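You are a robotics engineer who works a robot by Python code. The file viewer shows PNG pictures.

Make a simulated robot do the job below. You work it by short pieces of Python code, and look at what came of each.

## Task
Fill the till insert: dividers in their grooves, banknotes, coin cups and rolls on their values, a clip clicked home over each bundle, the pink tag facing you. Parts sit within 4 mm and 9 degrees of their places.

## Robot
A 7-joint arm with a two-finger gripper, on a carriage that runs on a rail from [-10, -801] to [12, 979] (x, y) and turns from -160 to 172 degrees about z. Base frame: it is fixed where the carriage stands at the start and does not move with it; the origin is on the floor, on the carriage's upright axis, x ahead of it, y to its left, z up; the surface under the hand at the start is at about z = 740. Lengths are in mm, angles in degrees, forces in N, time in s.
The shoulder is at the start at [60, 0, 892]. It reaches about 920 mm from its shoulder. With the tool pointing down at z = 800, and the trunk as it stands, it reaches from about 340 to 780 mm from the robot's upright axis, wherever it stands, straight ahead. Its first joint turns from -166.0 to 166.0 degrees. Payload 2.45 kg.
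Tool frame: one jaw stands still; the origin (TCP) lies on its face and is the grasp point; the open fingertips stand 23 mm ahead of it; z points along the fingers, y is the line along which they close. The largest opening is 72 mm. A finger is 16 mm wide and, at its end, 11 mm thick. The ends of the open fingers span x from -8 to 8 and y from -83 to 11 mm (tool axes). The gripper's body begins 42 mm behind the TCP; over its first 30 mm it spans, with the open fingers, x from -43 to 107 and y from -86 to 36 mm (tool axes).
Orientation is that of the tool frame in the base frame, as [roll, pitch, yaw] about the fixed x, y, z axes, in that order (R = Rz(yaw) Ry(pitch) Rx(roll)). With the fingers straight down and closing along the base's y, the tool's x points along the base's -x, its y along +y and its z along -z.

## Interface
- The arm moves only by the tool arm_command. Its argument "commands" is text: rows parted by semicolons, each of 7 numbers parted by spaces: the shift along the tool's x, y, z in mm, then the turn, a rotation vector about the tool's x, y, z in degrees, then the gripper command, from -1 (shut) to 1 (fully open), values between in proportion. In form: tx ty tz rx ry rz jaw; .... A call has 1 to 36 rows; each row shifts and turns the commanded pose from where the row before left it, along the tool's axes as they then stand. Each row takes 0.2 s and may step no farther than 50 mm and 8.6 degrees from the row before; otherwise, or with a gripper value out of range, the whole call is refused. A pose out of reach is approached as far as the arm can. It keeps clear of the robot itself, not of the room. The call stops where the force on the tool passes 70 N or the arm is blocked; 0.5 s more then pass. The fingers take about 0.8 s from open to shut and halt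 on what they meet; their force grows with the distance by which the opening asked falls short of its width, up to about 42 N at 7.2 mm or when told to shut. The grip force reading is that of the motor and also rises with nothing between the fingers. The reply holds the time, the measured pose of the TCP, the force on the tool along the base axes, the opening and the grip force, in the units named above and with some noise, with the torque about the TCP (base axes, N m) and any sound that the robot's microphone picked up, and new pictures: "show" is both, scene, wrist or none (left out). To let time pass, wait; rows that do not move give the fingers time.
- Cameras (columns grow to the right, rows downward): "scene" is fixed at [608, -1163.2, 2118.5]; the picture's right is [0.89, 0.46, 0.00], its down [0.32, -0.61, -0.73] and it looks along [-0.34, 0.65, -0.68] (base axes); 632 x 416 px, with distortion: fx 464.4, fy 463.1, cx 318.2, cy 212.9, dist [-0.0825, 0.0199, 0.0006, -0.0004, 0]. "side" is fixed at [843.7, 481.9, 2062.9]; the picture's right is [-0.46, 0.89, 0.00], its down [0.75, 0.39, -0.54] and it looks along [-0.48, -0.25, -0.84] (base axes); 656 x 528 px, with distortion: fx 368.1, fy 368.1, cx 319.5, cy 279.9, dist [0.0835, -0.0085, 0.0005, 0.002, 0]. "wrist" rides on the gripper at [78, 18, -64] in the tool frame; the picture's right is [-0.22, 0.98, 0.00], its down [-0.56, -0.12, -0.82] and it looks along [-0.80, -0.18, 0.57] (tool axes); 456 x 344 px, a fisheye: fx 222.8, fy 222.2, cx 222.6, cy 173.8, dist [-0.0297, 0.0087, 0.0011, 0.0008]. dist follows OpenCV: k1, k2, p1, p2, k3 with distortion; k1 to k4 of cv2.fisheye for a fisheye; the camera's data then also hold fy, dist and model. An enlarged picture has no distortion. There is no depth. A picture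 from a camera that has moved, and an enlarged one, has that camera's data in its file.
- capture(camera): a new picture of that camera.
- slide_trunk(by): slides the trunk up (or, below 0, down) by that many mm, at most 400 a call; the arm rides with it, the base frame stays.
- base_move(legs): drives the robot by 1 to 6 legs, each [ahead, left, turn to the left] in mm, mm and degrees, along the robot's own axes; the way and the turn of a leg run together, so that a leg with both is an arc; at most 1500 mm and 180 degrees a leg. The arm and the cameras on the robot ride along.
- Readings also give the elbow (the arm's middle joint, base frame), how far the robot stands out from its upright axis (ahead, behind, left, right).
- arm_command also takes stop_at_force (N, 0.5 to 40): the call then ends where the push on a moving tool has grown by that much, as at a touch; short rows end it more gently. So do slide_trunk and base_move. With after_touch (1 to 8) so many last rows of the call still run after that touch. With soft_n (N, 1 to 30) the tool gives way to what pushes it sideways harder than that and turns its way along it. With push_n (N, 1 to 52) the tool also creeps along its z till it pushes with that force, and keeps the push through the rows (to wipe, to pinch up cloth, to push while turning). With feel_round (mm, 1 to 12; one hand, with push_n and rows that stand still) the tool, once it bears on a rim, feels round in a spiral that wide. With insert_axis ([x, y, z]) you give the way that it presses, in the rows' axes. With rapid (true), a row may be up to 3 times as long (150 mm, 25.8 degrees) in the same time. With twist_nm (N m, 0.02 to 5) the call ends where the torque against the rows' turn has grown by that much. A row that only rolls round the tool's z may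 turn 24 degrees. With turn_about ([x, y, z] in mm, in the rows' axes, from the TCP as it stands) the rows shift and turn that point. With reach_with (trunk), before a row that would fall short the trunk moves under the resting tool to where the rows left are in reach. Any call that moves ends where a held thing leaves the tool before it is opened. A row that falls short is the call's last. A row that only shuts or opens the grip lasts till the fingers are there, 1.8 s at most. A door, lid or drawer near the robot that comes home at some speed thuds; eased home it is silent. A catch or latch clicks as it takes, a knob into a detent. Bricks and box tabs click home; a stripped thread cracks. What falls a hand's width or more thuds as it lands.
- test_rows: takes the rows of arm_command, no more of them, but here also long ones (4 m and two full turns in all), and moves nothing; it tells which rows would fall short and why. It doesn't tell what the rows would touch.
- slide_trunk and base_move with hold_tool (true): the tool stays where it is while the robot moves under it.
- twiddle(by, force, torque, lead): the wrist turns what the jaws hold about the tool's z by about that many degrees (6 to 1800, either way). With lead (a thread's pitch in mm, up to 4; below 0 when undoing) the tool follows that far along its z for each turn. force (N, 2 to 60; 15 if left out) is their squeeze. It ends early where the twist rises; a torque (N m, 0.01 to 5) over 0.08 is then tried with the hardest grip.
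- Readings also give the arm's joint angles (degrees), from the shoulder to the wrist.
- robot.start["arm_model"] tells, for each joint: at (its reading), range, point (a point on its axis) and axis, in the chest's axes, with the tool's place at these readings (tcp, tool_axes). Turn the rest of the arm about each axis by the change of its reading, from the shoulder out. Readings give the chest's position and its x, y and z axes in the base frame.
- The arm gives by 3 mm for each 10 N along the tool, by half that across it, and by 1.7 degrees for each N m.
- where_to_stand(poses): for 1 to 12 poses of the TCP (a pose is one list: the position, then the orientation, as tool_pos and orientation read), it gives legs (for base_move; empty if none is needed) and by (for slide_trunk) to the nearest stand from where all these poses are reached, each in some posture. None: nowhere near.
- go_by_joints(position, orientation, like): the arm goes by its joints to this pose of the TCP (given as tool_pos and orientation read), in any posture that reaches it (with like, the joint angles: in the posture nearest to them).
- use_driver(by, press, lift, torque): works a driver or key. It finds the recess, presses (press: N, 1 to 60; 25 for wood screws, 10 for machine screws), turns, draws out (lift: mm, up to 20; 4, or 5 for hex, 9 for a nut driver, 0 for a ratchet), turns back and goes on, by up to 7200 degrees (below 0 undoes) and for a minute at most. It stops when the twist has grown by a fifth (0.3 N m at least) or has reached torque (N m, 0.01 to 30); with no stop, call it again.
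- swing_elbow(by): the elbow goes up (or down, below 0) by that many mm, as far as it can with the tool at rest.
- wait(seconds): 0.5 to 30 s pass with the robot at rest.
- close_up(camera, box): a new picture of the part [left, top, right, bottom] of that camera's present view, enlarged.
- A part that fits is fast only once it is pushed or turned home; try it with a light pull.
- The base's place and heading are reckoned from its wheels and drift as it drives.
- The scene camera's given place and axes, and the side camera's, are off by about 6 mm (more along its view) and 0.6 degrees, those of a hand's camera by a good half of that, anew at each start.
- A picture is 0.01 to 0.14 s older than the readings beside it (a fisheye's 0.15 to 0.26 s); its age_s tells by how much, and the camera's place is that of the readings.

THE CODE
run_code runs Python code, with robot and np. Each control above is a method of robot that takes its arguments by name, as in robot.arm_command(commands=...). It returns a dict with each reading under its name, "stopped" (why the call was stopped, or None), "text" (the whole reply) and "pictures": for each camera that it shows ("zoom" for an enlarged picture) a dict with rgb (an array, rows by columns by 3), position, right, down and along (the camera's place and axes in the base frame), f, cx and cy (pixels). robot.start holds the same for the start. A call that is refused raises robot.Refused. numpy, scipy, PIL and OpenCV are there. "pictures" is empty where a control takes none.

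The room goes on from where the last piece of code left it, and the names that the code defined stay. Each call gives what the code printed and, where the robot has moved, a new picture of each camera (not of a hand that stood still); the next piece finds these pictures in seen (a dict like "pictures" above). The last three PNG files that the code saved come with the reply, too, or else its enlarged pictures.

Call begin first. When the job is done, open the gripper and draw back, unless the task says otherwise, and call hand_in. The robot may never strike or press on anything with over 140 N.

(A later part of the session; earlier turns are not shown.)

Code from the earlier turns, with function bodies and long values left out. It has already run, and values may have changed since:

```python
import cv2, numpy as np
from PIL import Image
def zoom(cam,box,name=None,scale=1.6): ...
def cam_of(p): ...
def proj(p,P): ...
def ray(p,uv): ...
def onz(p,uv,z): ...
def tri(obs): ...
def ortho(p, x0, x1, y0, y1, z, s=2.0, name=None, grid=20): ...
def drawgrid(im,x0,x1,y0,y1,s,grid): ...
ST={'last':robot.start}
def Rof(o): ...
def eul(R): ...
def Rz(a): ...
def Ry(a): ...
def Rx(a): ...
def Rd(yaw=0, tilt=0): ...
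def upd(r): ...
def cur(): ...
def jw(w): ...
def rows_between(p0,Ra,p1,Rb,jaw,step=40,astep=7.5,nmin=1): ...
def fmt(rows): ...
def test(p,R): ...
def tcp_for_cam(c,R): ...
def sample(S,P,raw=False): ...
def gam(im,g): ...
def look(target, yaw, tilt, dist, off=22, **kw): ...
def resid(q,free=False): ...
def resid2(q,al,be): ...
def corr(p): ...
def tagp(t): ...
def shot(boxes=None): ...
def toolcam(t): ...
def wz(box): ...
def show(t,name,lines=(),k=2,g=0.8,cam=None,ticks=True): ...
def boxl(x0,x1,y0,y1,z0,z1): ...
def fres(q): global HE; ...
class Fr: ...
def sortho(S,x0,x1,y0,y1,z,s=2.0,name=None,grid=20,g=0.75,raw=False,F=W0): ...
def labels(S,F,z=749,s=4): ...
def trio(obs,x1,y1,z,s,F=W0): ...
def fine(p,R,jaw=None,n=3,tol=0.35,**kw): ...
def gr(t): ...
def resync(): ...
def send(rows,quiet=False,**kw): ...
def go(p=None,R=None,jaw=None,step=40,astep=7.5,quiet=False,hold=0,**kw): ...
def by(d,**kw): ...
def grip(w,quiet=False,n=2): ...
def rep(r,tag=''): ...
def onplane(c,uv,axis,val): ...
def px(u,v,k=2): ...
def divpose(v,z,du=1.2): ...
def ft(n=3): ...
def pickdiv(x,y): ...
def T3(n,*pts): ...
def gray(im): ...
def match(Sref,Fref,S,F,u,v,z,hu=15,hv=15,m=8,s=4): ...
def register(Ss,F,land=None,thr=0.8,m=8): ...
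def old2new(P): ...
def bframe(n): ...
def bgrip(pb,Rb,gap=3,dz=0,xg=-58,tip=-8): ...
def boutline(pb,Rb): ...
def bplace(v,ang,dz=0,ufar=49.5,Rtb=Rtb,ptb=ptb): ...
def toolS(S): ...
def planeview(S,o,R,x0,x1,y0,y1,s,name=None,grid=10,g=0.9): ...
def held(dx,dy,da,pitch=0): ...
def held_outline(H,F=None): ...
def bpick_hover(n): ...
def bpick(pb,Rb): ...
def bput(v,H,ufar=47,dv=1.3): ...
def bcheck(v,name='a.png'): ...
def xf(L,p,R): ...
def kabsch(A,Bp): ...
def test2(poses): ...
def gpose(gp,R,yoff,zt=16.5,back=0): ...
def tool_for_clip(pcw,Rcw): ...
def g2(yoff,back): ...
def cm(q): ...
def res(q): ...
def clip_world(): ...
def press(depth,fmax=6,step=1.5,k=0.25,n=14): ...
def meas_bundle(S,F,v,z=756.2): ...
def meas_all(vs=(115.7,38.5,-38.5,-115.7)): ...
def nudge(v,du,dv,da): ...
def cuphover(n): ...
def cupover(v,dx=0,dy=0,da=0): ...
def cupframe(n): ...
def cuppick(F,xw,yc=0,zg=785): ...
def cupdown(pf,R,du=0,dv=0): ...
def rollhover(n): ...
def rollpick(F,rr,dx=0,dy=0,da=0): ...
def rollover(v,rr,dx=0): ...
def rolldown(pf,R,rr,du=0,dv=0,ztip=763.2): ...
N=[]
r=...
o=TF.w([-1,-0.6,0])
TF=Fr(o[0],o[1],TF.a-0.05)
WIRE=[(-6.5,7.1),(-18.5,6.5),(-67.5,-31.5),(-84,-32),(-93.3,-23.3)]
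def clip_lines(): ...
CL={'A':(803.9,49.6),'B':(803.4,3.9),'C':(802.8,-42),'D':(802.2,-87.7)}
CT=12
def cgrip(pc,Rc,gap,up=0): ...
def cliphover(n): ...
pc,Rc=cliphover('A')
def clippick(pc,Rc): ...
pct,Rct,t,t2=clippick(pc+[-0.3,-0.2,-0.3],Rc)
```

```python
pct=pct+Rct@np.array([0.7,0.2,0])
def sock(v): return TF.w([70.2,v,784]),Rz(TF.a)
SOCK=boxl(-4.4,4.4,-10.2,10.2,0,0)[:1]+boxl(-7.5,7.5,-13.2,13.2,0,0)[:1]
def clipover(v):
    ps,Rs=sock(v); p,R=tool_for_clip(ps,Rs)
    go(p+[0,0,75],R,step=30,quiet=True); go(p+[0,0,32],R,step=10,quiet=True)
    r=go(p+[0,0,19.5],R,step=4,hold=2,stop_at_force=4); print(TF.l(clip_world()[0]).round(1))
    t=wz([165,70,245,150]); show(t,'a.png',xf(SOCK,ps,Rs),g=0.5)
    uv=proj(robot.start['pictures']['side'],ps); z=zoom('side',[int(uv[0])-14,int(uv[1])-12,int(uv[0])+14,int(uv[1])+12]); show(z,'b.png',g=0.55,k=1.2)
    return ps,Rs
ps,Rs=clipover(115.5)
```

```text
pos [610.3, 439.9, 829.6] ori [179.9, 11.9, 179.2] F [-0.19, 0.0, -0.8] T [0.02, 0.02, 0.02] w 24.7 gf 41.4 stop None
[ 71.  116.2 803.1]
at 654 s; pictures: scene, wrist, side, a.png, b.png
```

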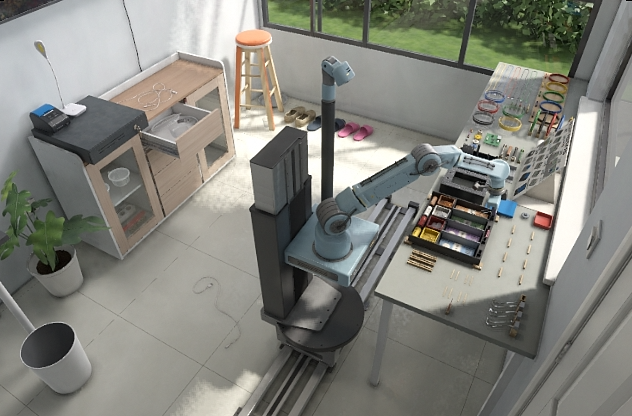

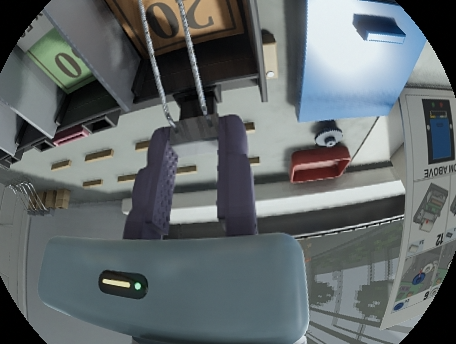

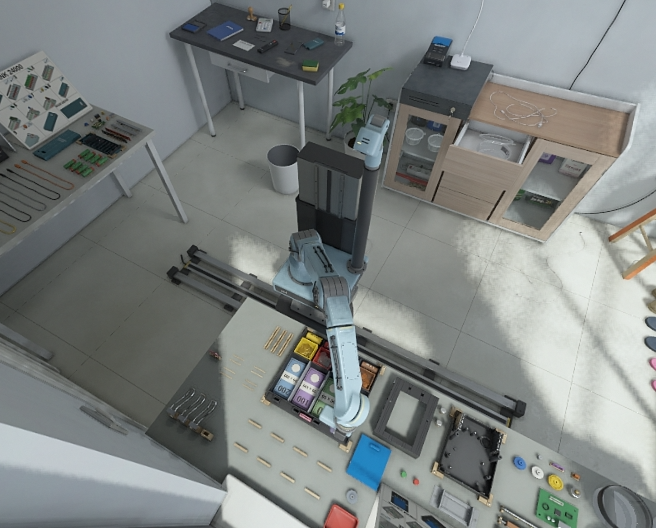

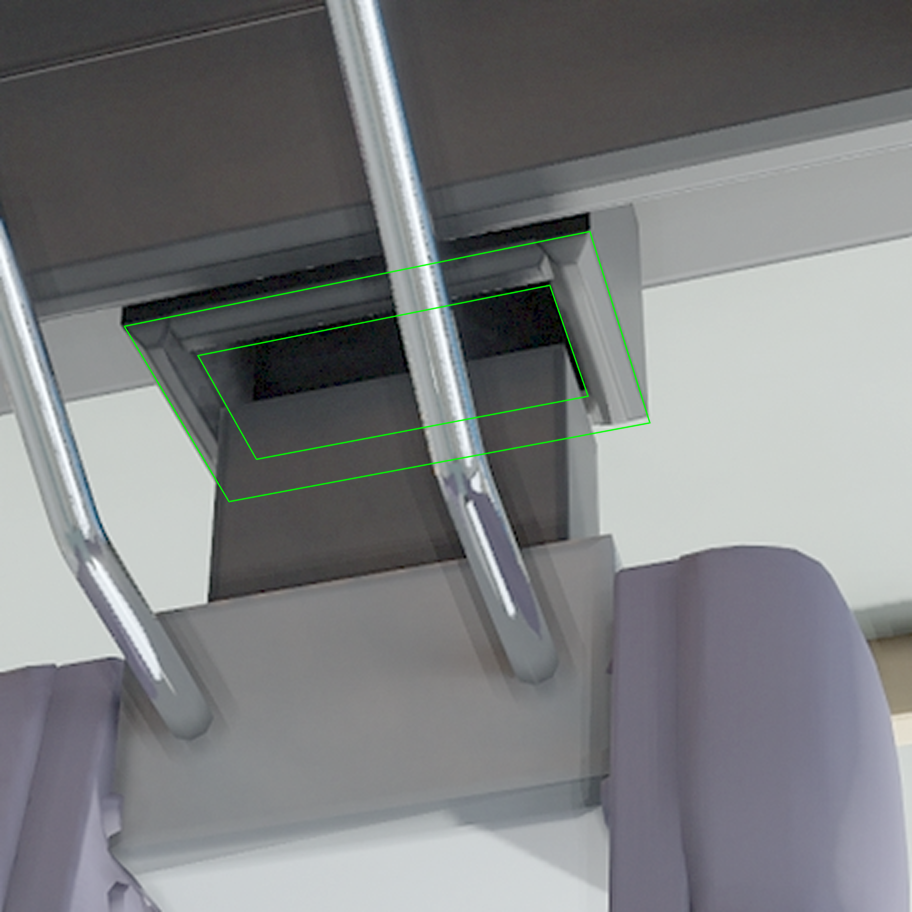

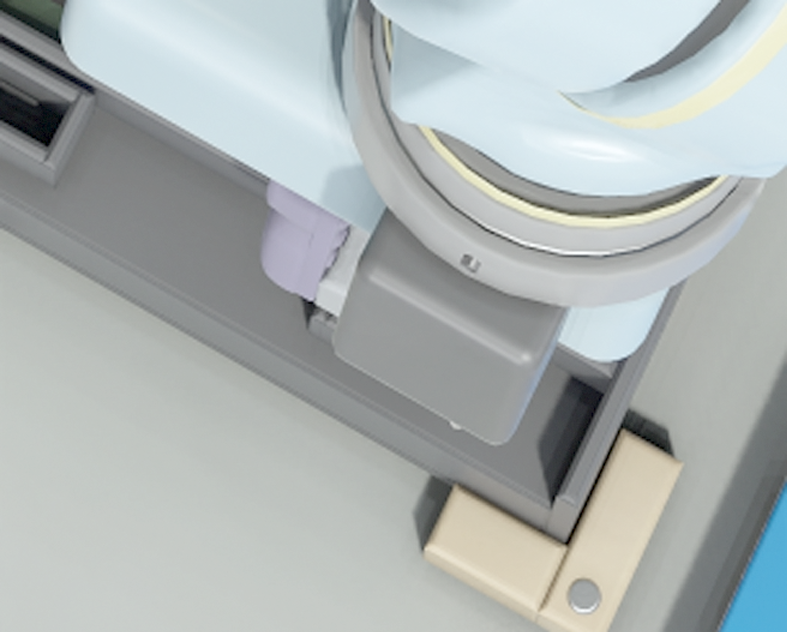

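```python
def press(depth,fmax=6,step=1.5,k=0.25,n=14):
    z0=ST['p'][2]
    for i in range(n):
        F,T,p=ft(1); print(F,T,TF.l(clip_world()[0]).round(1))
        d=np.array([k*F[0],k*F[1],0]); d=np.clip(d,-0.8,0.8)
        if F[2]<fmax: d[2]=-step
        elif np.hypot(F[0],F[1])<1: break
        if z0-ST['p'][2]>depth: break
        r=by(d,quiet=True)
r=by([-0.8,-0.4,-2],step=1,quiet=True)
press(10)
t=wz([165,70,245,150]); show(t,'a.png',g=0.5)
```

```text
[-0.22 -0.06  0.49] [0.01 0.02 0.01] [ 68.8 114.8 802.8]
[-0.93  0.06  2.92] [-0.03  0.02  0.01] [ 68.4 114.8 802.5]
[-0.44  0.46  5.16] [-0.08  0.04 -0.01] [ 69.6 115.8 802.1]
[-2.93  0.28  0.58] [-0.01  0.13  0.01] [ 69.3 115.2 798.5]
[0.06 0.51 0.74] [ 0.    0.04 -0.02] [ 69.6 114.7 795.4]
[-0.46 -0.05 -0.07] [ 0.02 -0.04 -0.01] [ 70.1 115.3 794.6]
[-0.34  0.18 -0.23] [-0.02  0.   -0.02] [ 70.2 115.2 793.2]
[-0.36  0.2   0.16] [-0.02  0.   -0.01] [ 69.  114.6 790.6]
at 663 s; pictures: scene, wrist, side, a.png
```

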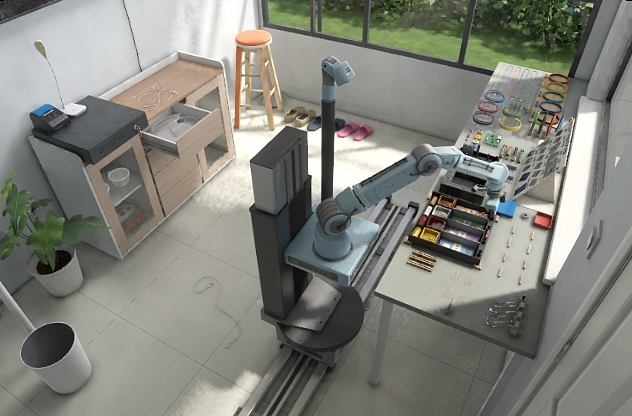

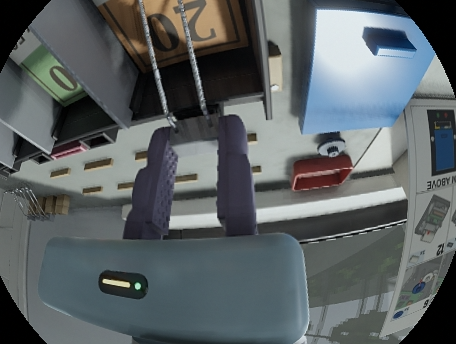

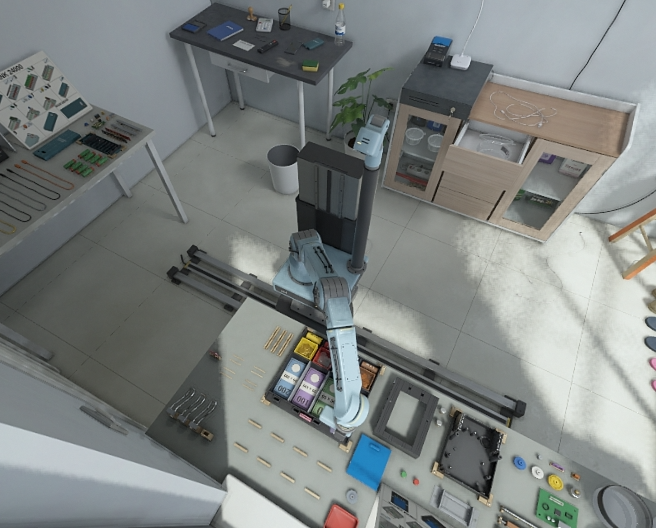

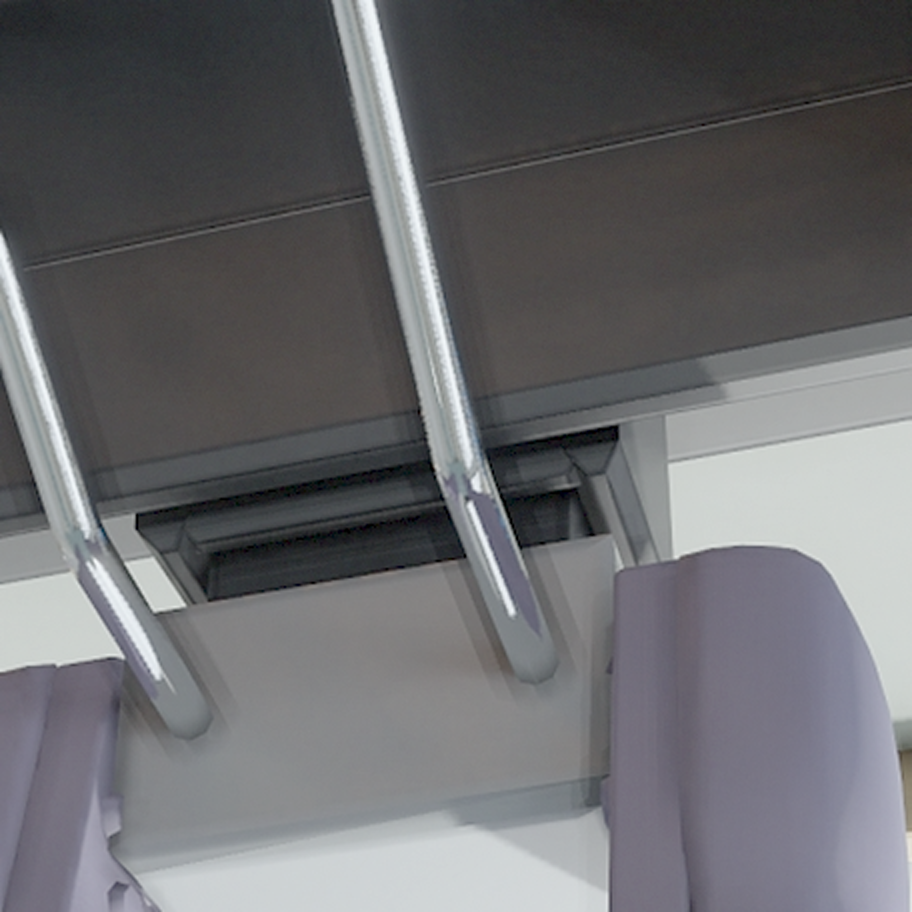

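```python
def seat(fmax=22,n=14,step=1.3):
    for i in range(n):
        F=np.array(ST['last'].get('mean force',ST['last']['contact_force']))
        d=np.clip(0.12*F,-0.5,0.5); d[2]=-step
        r=by(d,quiet=True,hold=2)
        print(r['mean force'],r['ft_torque'],TF.l(clip_world()[0]).round(1),r['gripper_width'],[l for l in r['text'].split('\n') if 'sound' in l.lower() or 'click' in l.lower() or 'heard' in l.lower()])
        if r['mean force'][2]>fmax or r['stopped']: break
seat()
t=wz([165,70,245,150]); show(t,'a.png',g=0.5)
t=wz([100,0,300,200]); show(t,'b.png',g=0.6)
```

```text
[-0.21, -0.07, -0.31] [-0.03, 0.01, 0.01] [ 68.7 115.2 789.4] 24.7 []
[0.97, 0.63, 2.06] [-0.03, 0.15, 0.03] [ 68.6 115.2 789. ] 24.7 []
[1.91, 1.43, 4.26] [-0.04, 0.2, 0.04] [ 68.8 114.6 789.4] 24.7 []
[0.59, -0.21, 5.31] [-0.09, 0.4, 0.03] [ 68.8 115.1 788.4] 24.7 []
[0.87, -0.06, 6.36] [-0.19, 0.47, 0.01] [ 69.7 115.6 787.8] 24.7 ['heard: snap']
[3.65, 1.77, 5.94] [-0.19, 0.36, 0.05] [ 69.9 115.6 787.8] 24.7 []
[3.03, 3.38, 9.75] [-0.2, 0.43, -0.01] [ 69.8 115.6 787.8] 24.7 []
[0.15, 0.22, 11.34] [-0.28, 0.43, 0.04] [ 69.9 115.7 787.8] 24.7 []
[0.06, -0.72, 13.12] [-0.29, 0.43, 0.06] [ 69.9 115.7 787.8] 24.7 []
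[-0.33, -0.45, 16.38] [-0.32, 0.4, 0.0] [ 69.9 115.7 787.7] 24.7 []
[-0.62, 0.74, 18.04] [-0.33, 0.34, 0.03] [ 70.1 115.7 787.7] 24.7 []
[1.97, 3.27, 19.79] [-0.36, 0.38, -0.03] [ 70.1 115.6 787.7] 24.7 []
[-0.72, -0.54, 23.76] [-0.4, 0.32, 0.02] [ 70.2 115.7 787.7] 24.7 []
at 672 s; pictures: scene, wrist, side, a.png, b.png
```

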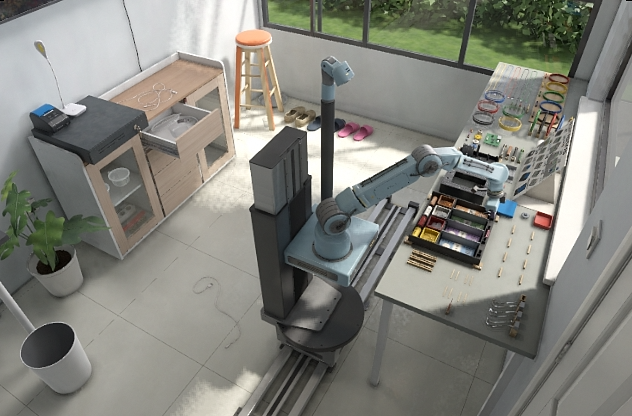

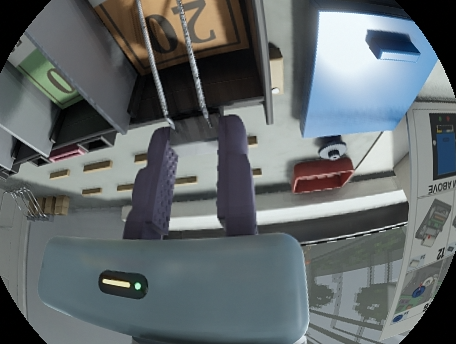

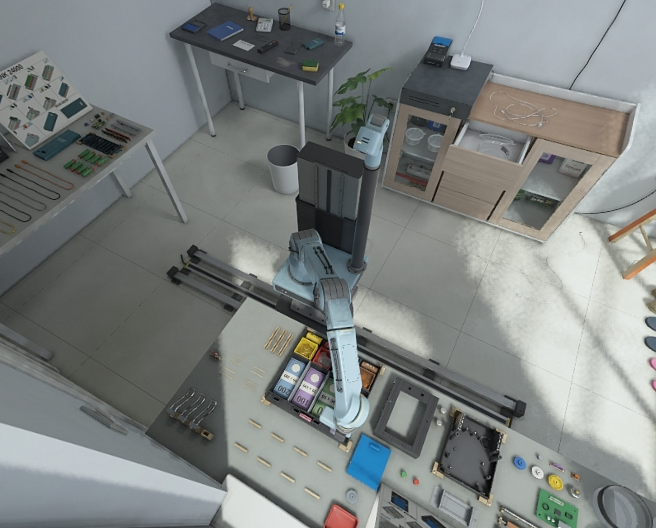

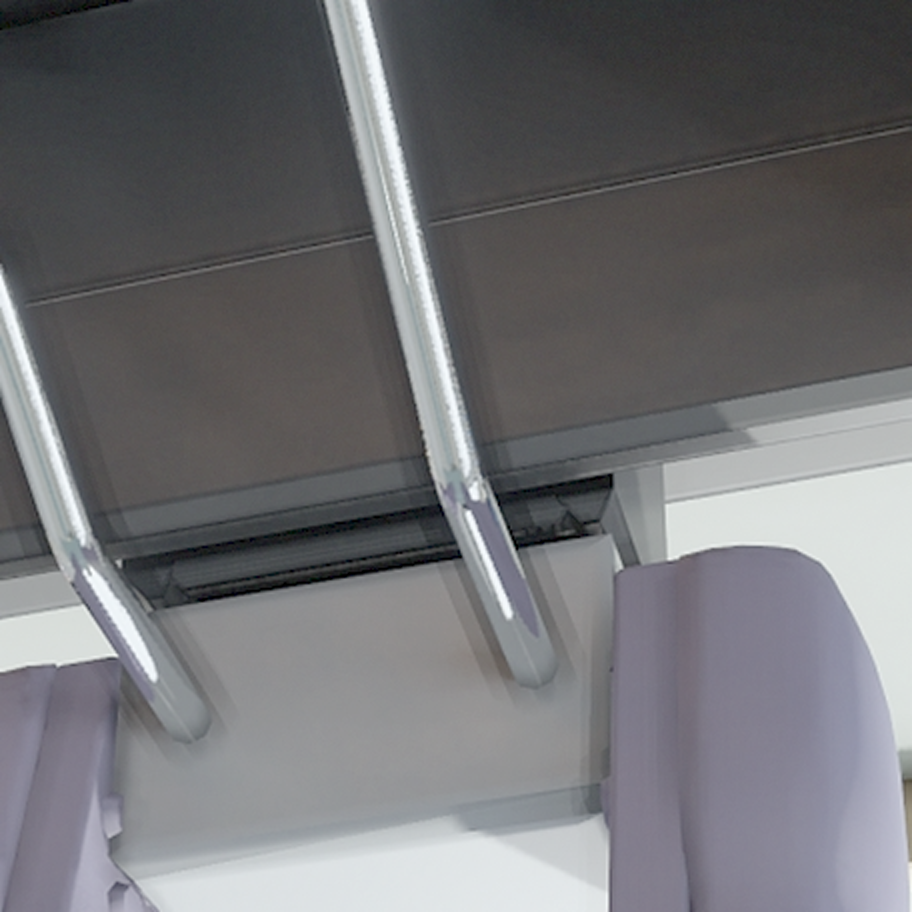

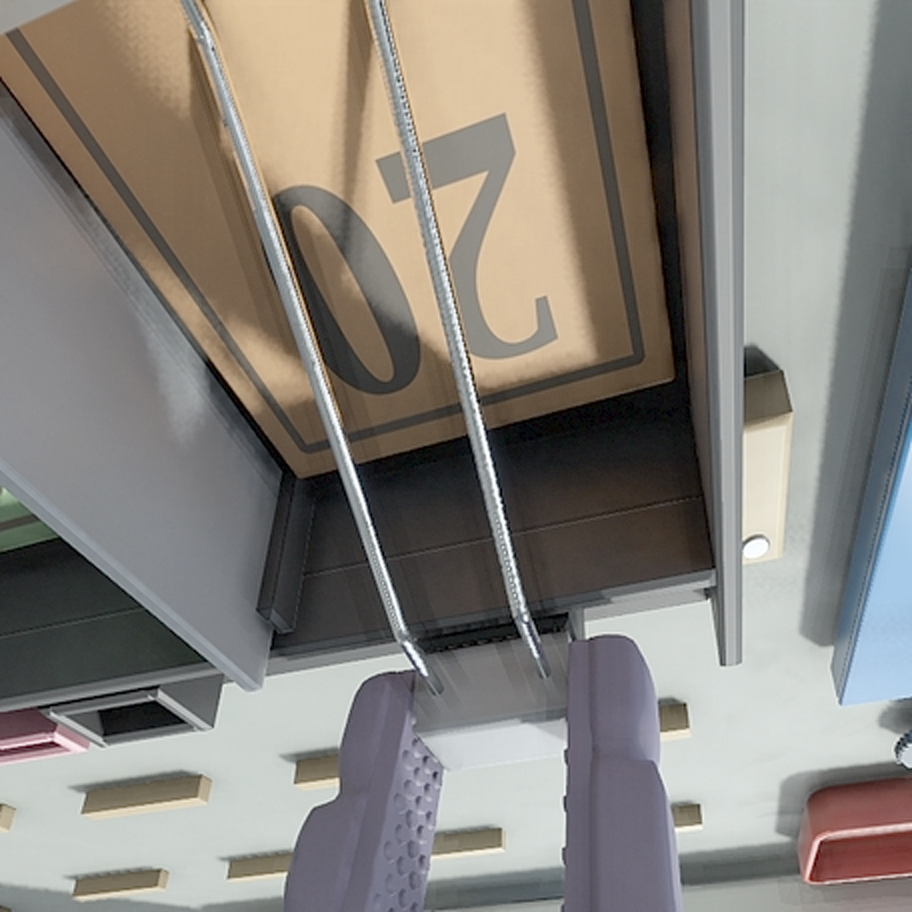

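```python
print(ST['p'], cur())
```

```text
[609.00754486 440.62027724 800.47817637] (array([609.5, 439.6, 814.2]), array([[-0.97843596,  0.01293666,  0.20614489],
       [ 0.01195445,  0.99991048, -0.00600957],
       [-0.20620419, -0.00341563, -0.97850302]]))
at 672 s; pictures: none, as the robot has not moved
```

```python
def unload(target=1.0,n=12):
    for i in range(n):
        F=np.array(ST['last'].get('mean force',ST['last']['contact_force']))
        if F[2]<target+0.5 and i>0: break
        dz=float(np.clip(0.4*(F[2]-target),0.5,3))
        d=np.clip(0.15*F,-0.6,0.6); d[2]=dz
        r=by(d,quiet=True,hold=2)
        print(r['mean force'],r['ft_torque'],TF.l(clip_world()[0]).round(1),r['gripper_width'],(ST['p']-cur()[0]).round(1))
print(ft(1))
unload()
```

```text
(array([-1.1 , -0.74, 23.41]), array([-0.43,  0.29, -0.01]), [609.5, 439.6, 814.2])
[-1.17, -1.09, 20.1] [-0.39, 0.23, 0.05] [ 70.2 115.7 787.8] 24.7 [ -0.7   0.9 -10.7]
[-1.62, -1.22, 14.12] [-0.29, 0.14, 0.01] [ 70.2 115.7 787.8] 24.7 [-0.8  0.7 -7.7]
[-1.65, -1.68, 7.45] [-0.21, 0.1, -0.04] [ 70.3 115.7 787.8] 24.7 [-1.2  0.6 -4.7]
[1.05, 0.85, 3.77] [-0.16, 0.03, 0.0] [ 70.2 115.6 787.8] 24.7 [-1.3  0.4 -2.1]
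[1.36, 0.69, 2.58] [-0.18, 0.07, -0.03] [ 70.2 115.6 787.8] 24.7 [-1.2  0.5 -1. ]
[1.64, 0.98, 1.12] [-0.14, 0.01, 0.04] [ 70.3 115.6 787.8] 24.7 [-1.1  0.6 -0.4]
at 677 s; pictures: scene, wrist, side
```

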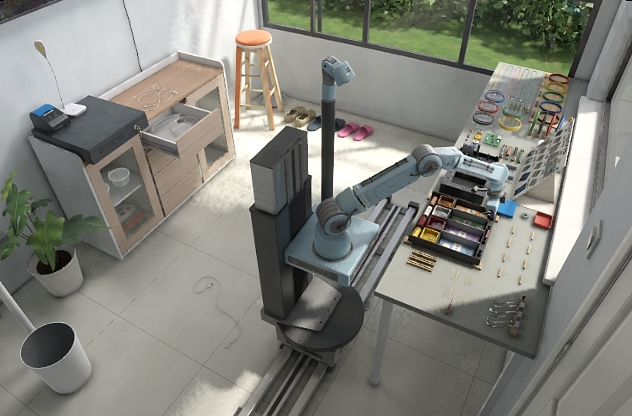

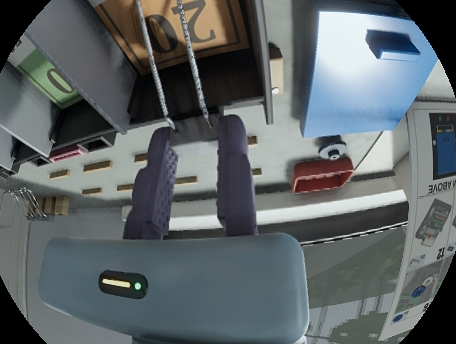

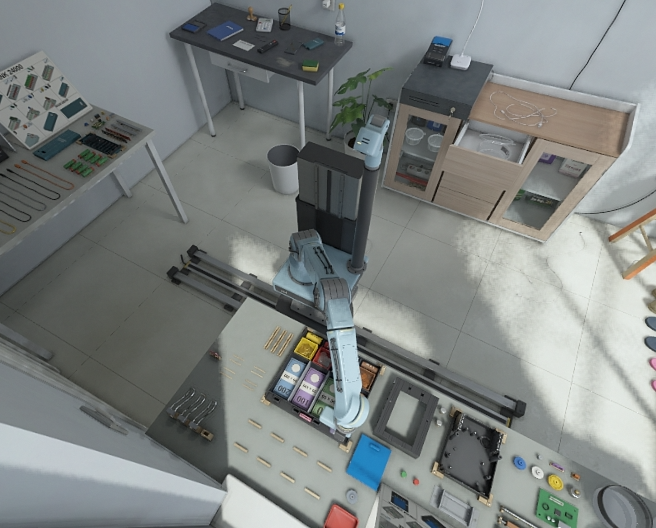

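```python
r=by([0.3,0.2,1.6],quiet=True,hold=2); print(r['mean force'],TF.l(clip_world()[0]).round(1),r['text'][-200:])
r=by([0,0,-1.2],quiet=True,hold=2); print(r['mean force'],TF.l(clip_world()[0]).round(1))
r=grip(31.5,n=3)
r=by([0,2.5,0],step=1.5,hold=1,quiet=True)
r=by([0,0,25],step=4,hold=1,stop_at_force=5)
r=by([-10,0,40],step=12,hold=2)
t=wz([140,0,300,160]); show(t,'a.png',g=0.6)
```

```text
[-2.55, -1.28, -3.25] [ 70.2 115.7 787.8] 13.0]
robot x, y, heading: [1.9, 9.1, -0.3]
stands out: [640.0, 228.0, 1179.0, 1023.0]
chest position: [-0.3, 10.4, 893.7]
chest axes: [[1.0, -0.0031, 0.0], [0.0031, 1.0, -0.0001], [0.0, 0.0001, 1.0]]
[-2.47, -1.58, -1.41] [ 70.2 115.7 787.8]
 pos [610.6, 439.4, 814.5] ori [179.9, 12.4, 179.2] F [-0.88, 0.25, -0.47] T [0.02, 0.01, 0.02] w 31.9 gf 0.1 stop None
 pos [608.4, 440.9, 839.3] ori [-180.0, 12.4, 179.2] F [-0.9, 0.1, 0.2] T [-0.02, -0.02, -0.01] w 31.9 gf 0.0 stop None
 pos [599.4, 442.6, 879.7] ori [-180.0, 12.4, 179.2] F [-0.41, -0.22, 0.66] T [-0.03, -0.02, 0.01] w 31.9 gf 0.1 stop None
at 683 s; pictures: scene, wrist, side, a.png
```

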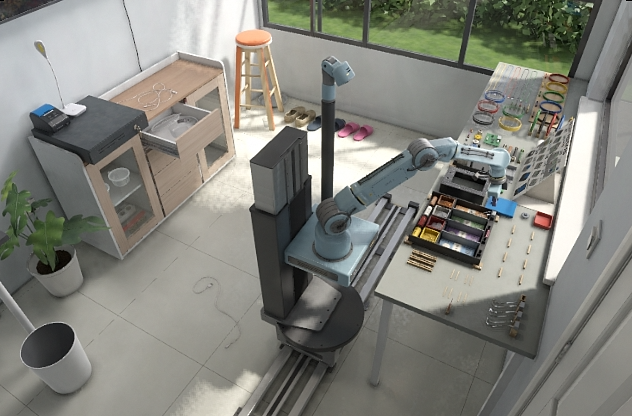

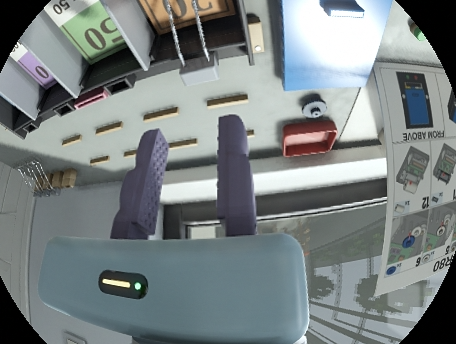

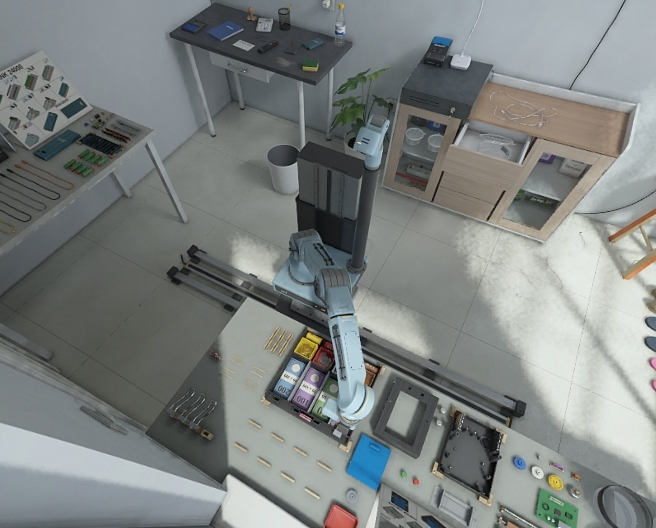

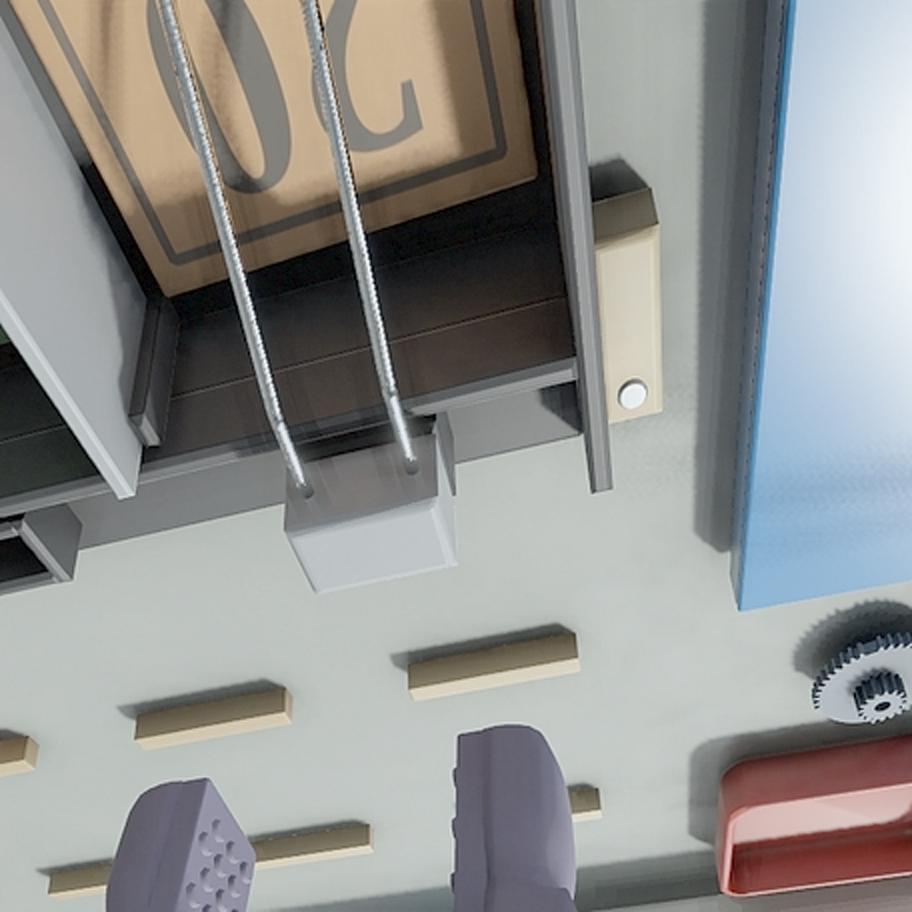

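```python
by([0,0,40],quiet=True)
go([660,150,930],Rd(0,5),quiet=True)
pc,Rc=cliphover('B')
```

```text
pos [799.2, 20.3, 826.8] ori [-179.8, 12.2, 179.4] F [0.46, 0.23, 0.34] T [-0.02, -0.01, -0.01] w 31.9 gf 0.0 stop None
[-0.3  0.2 -0.1] [-1.1  0.7 -0.4] [-3.4, 62.8, -7.4, 41.1, -14.5, 75.7, -22.4]
at 690 s; pictures: scene, wrist, side, a.png
```

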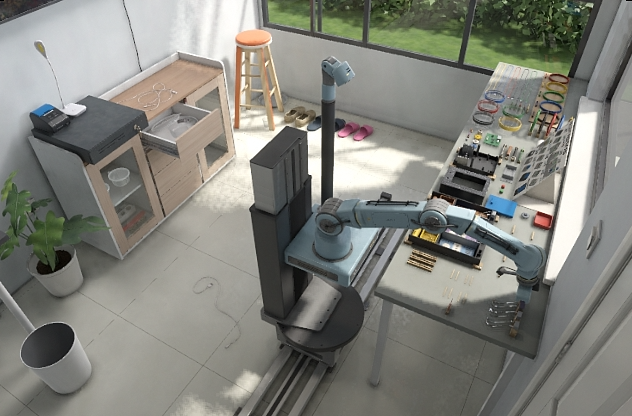

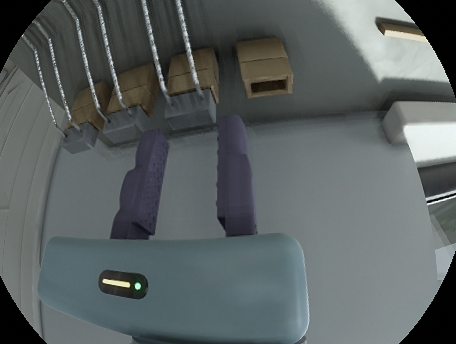

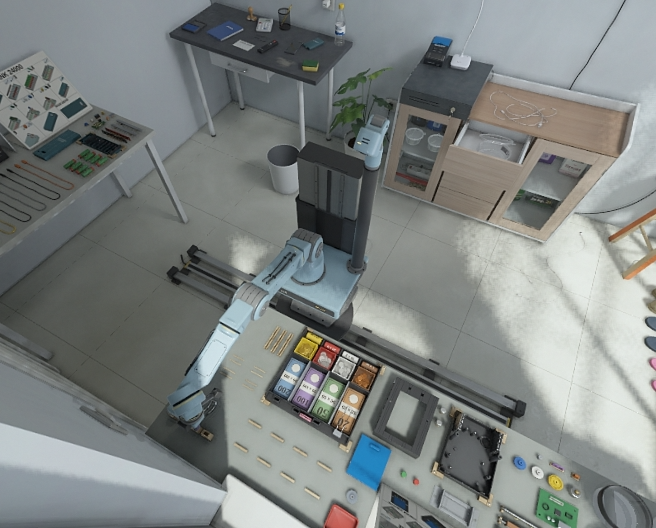

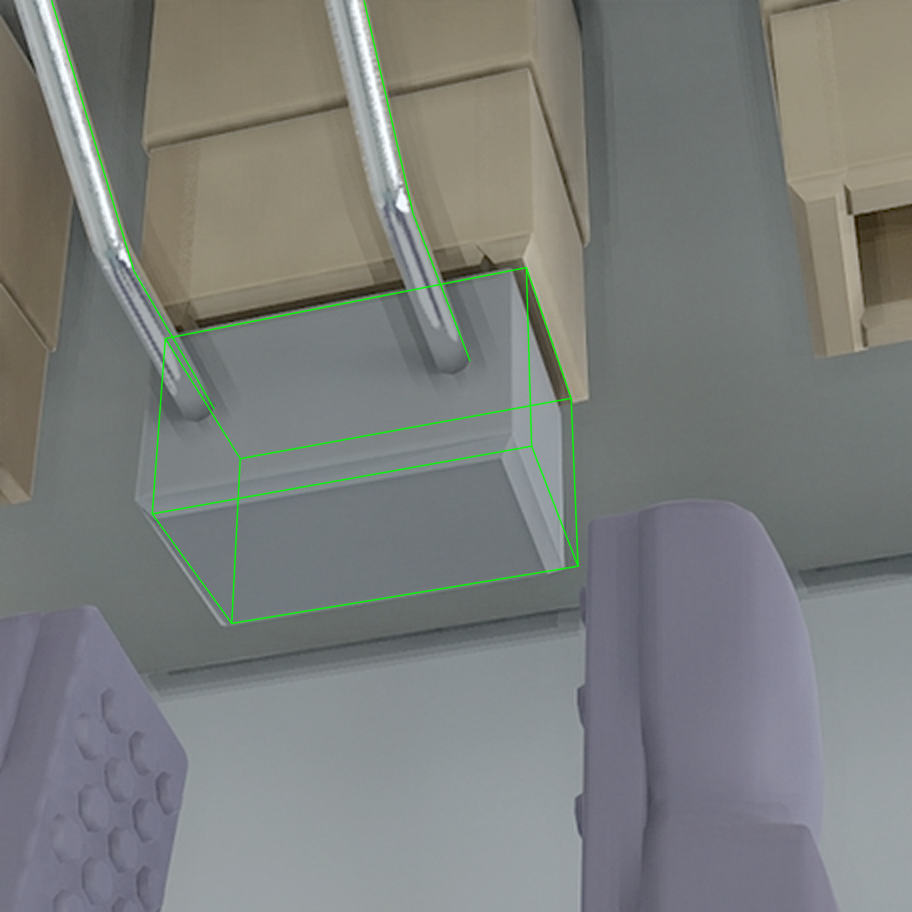

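```python
res=clippick(pc+np.array([-0.3,-0.9,-0.3]),Rc)
if res: pct,Rct,t,t2=res
```

```text
pos [800.4, 15.6, 807.5] ori [179.7, 12.0, 179.0] F [-0.39, 1.87, 0.62] T [0.03, 0.04, 0.0] w 24.9 gf 34.2 stop None
 pos [800.1, 14.3, 831.3] ori [179.8, 12.0, 179.0] F [0.1, 0.8, 0.6] T [-0.03, 0.01, -0.02] w 24.9 gf 33.5 stop None
at 697 s; pictures: scene, wrist, side, a.png, b.png
```

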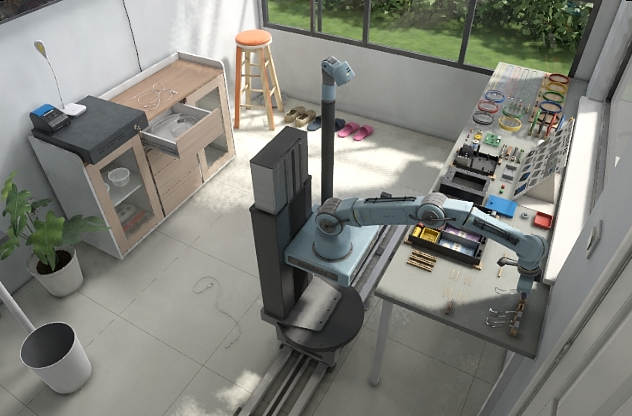

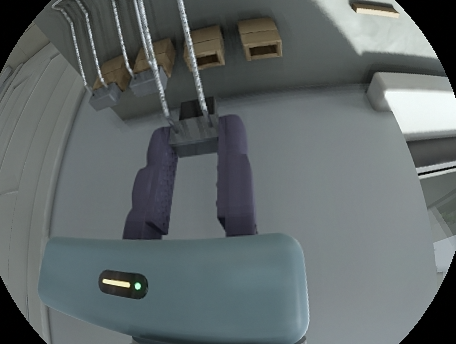

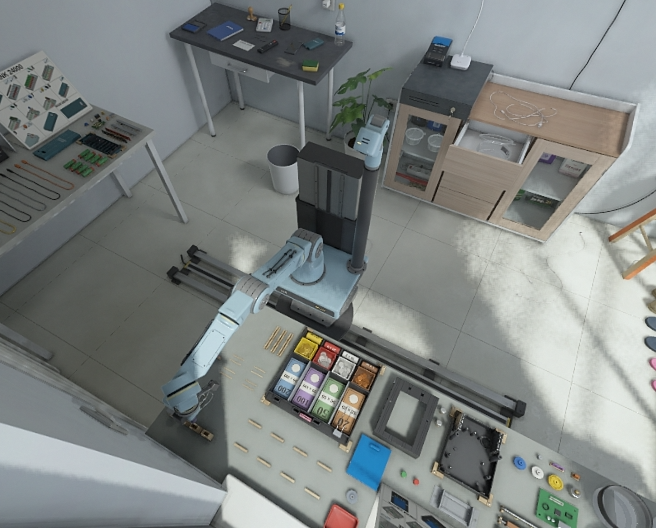

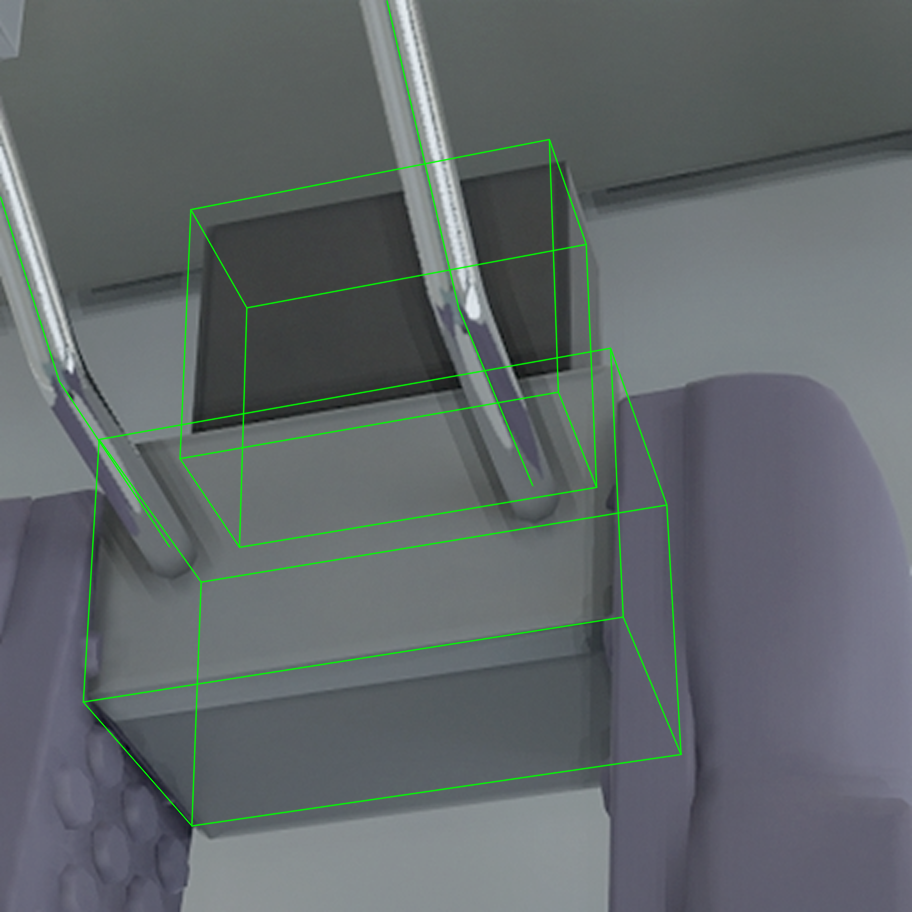

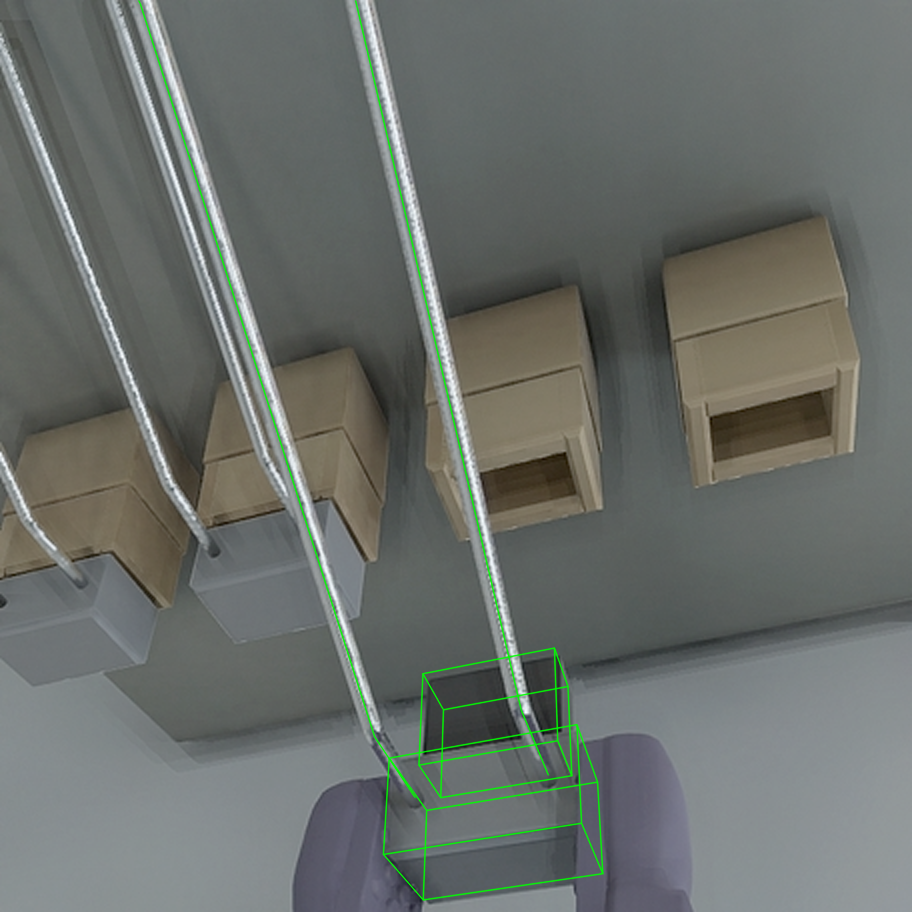

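```python
pct=pct+Rct@np.array([0.8,0.3,0])
go([700,150,915],ST['R'],quiet=True)
ps,Rs=clipover(38.5)
```

```text
pos [608.7, 363.1, 828.8] ori [179.8, 12.0, 179.0] F [-0.24, 0.22, -0.33] T [0.04, 0.0, 0.01] w 24.9 gf 33.8 stop None
[ 70.5  39.5 802.3]
at 703 s; pictures: scene, wrist, side, a.png, b.png
```

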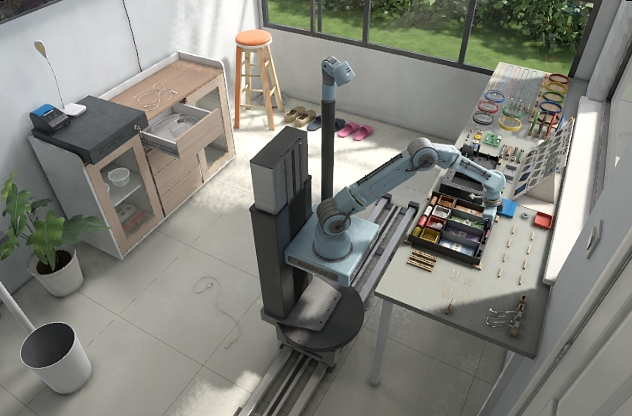

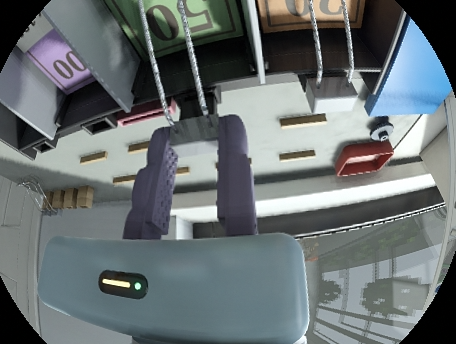

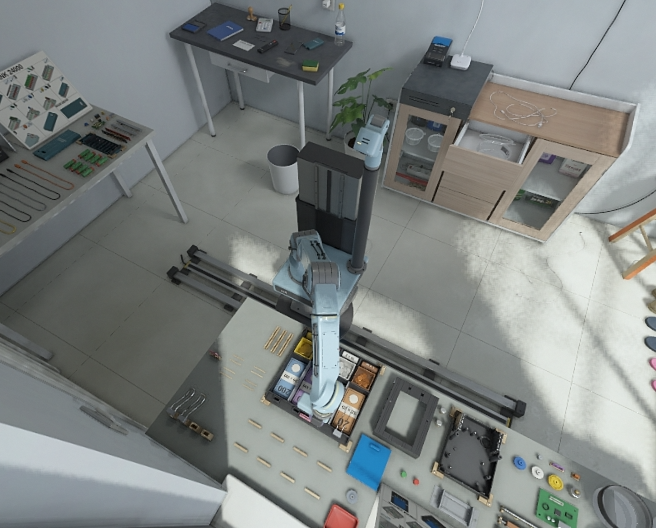

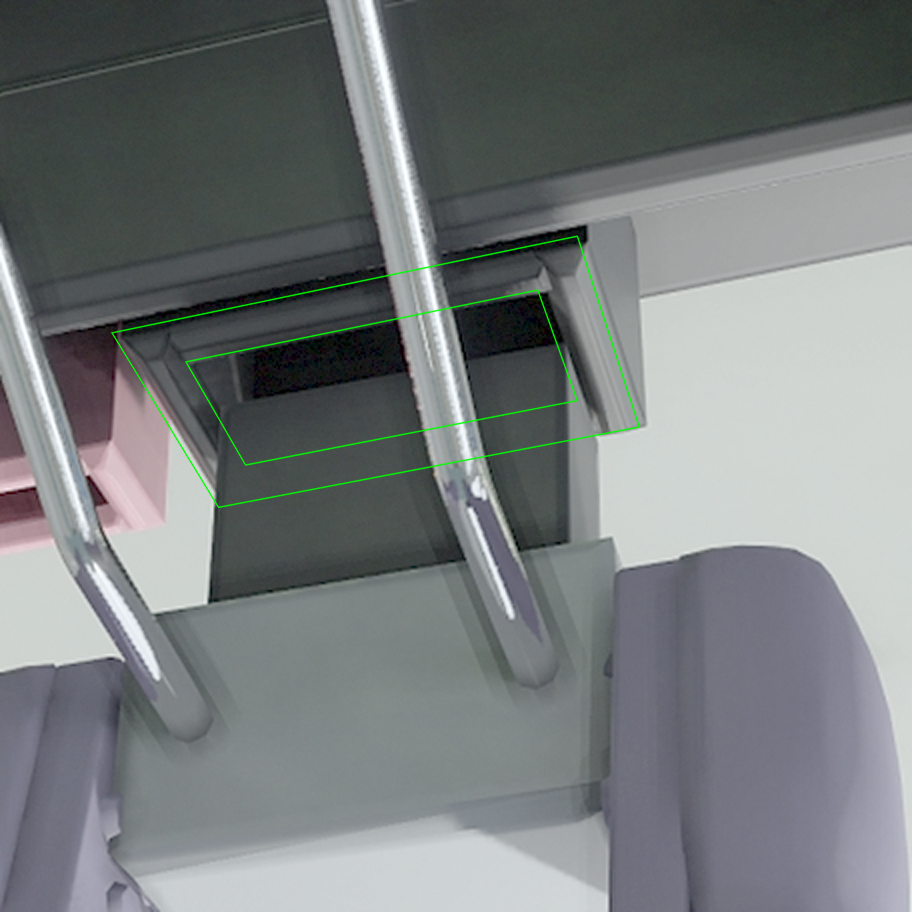

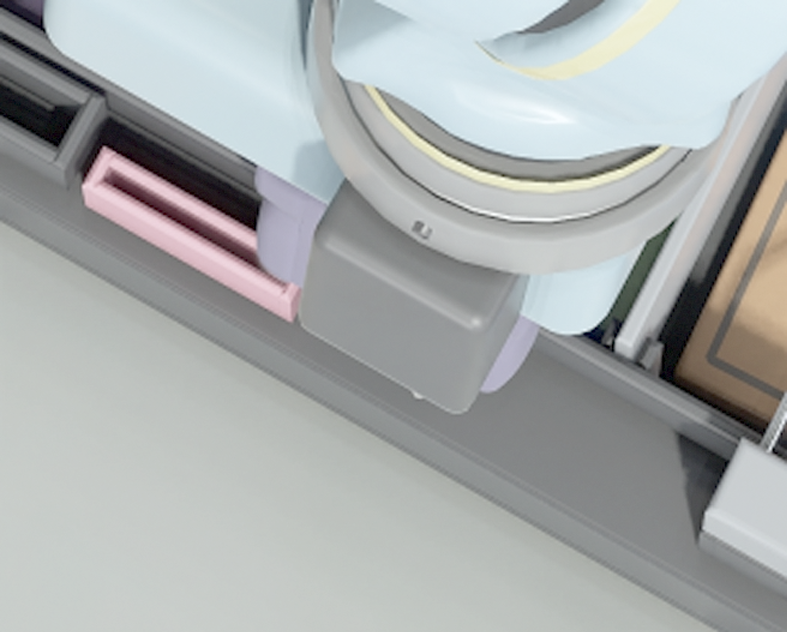

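```python
by([-0.6,-0.6,-2],step=1,quiet=True); press(10)
```

```text
[-0.44  1.26  0.48] [ 0.02 -0.01 -0.01] [ 70.4  38.  801.6]
[-0.96  1.28  2.94] [ 0.02  0.01 -0.01] [ 69.9  37.9 800.7]
[-0.87  0.29 -0.41] [ 0.06  0.06 -0.01] [ 70.   37.5 797.2]
[0.08 0.3  0.03] [ 0.01 -0.01  0.  ] [ 69.9  39.4 797.9]
[-2.06 -0.26 -0.76] [ 0.    0.12 -0.01] [ 70.1  38.1 796.4]
[-1.33  0.01  0.46] [0.02 0.02 0.01] [ 69.5  38.3 794.6]
[ 1.2   0.43 -0.36] [ 0.02 -0.05  0.01] [ 70.2  38.3 792.6]
[ 0.27  0.15 -0.25] [-0.02 -0.04 -0.02] [ 68.3  38.4 790.6]
at 712 s; pictures: scene, wrist, side
```

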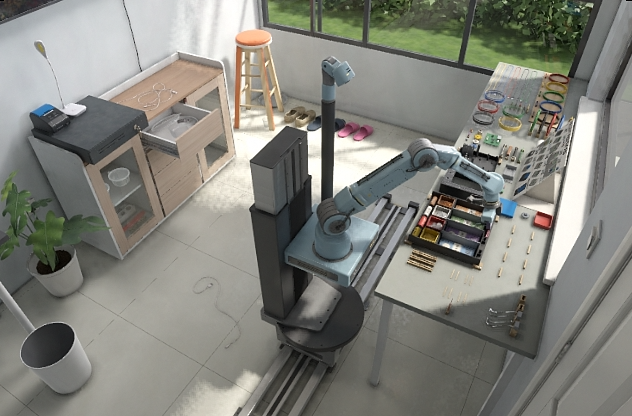

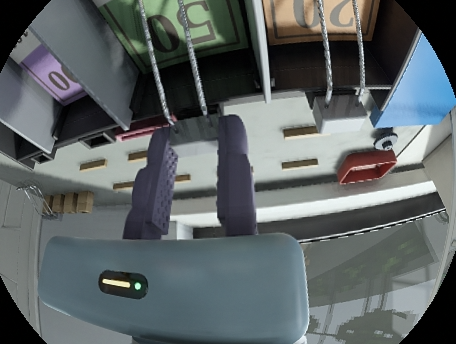

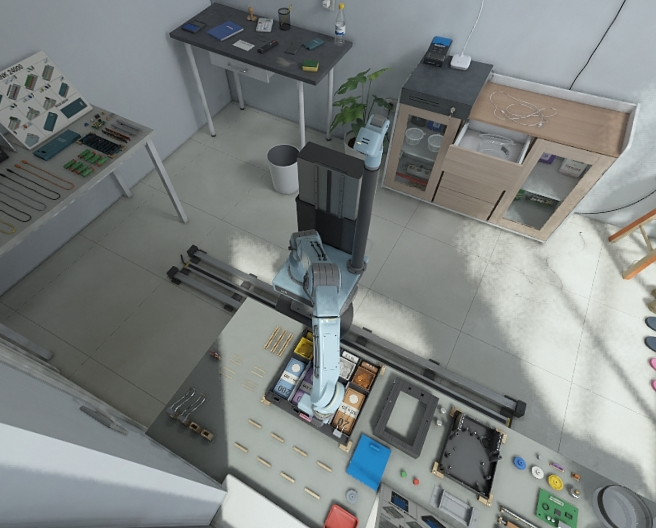

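```python
seat(fmax=11)
```

```text
[0.07, 0.27, 0.08] [0.01, -0.01, 0.02] [ 69.   38.  788.7] 24.9 []
[1.31, 0.23, 1.82] [-0.02, 0.1, 0.01] [ 70.1  38.8 790.1] 24.9 []
[2.66, 0.55, 4.16] [-0.08, 0.29, 0.02] [ 70.2  38.8 789.7] 24.9 []
[0.46, -0.53, 4.86] [-0.18, 0.32, -0.01] [ 70.5  38.8 787.5] 24.9 ['heard: snap']
[2.14, 0.73, 7.41] [-0.17, 0.33, 0.0] [ 70.5  38.7 787.5] 24.9 []
[2.2, 0.82, 9.09] [-0.21, 0.38, -0.01] [ 70.6  38.8 787.5] 24.9 []
[1.02, 2.45, 10.76] [-0.18, 0.31, -0.01] [ 70.6  38.7 787.5] 24.9 []
[1.32, 0.83, 12.24] [-0.18, 0.32, 0.03] [ 70.6  38.7 787.5] 24.9 []
at 717 s; pictures: scene, wrist, side
```

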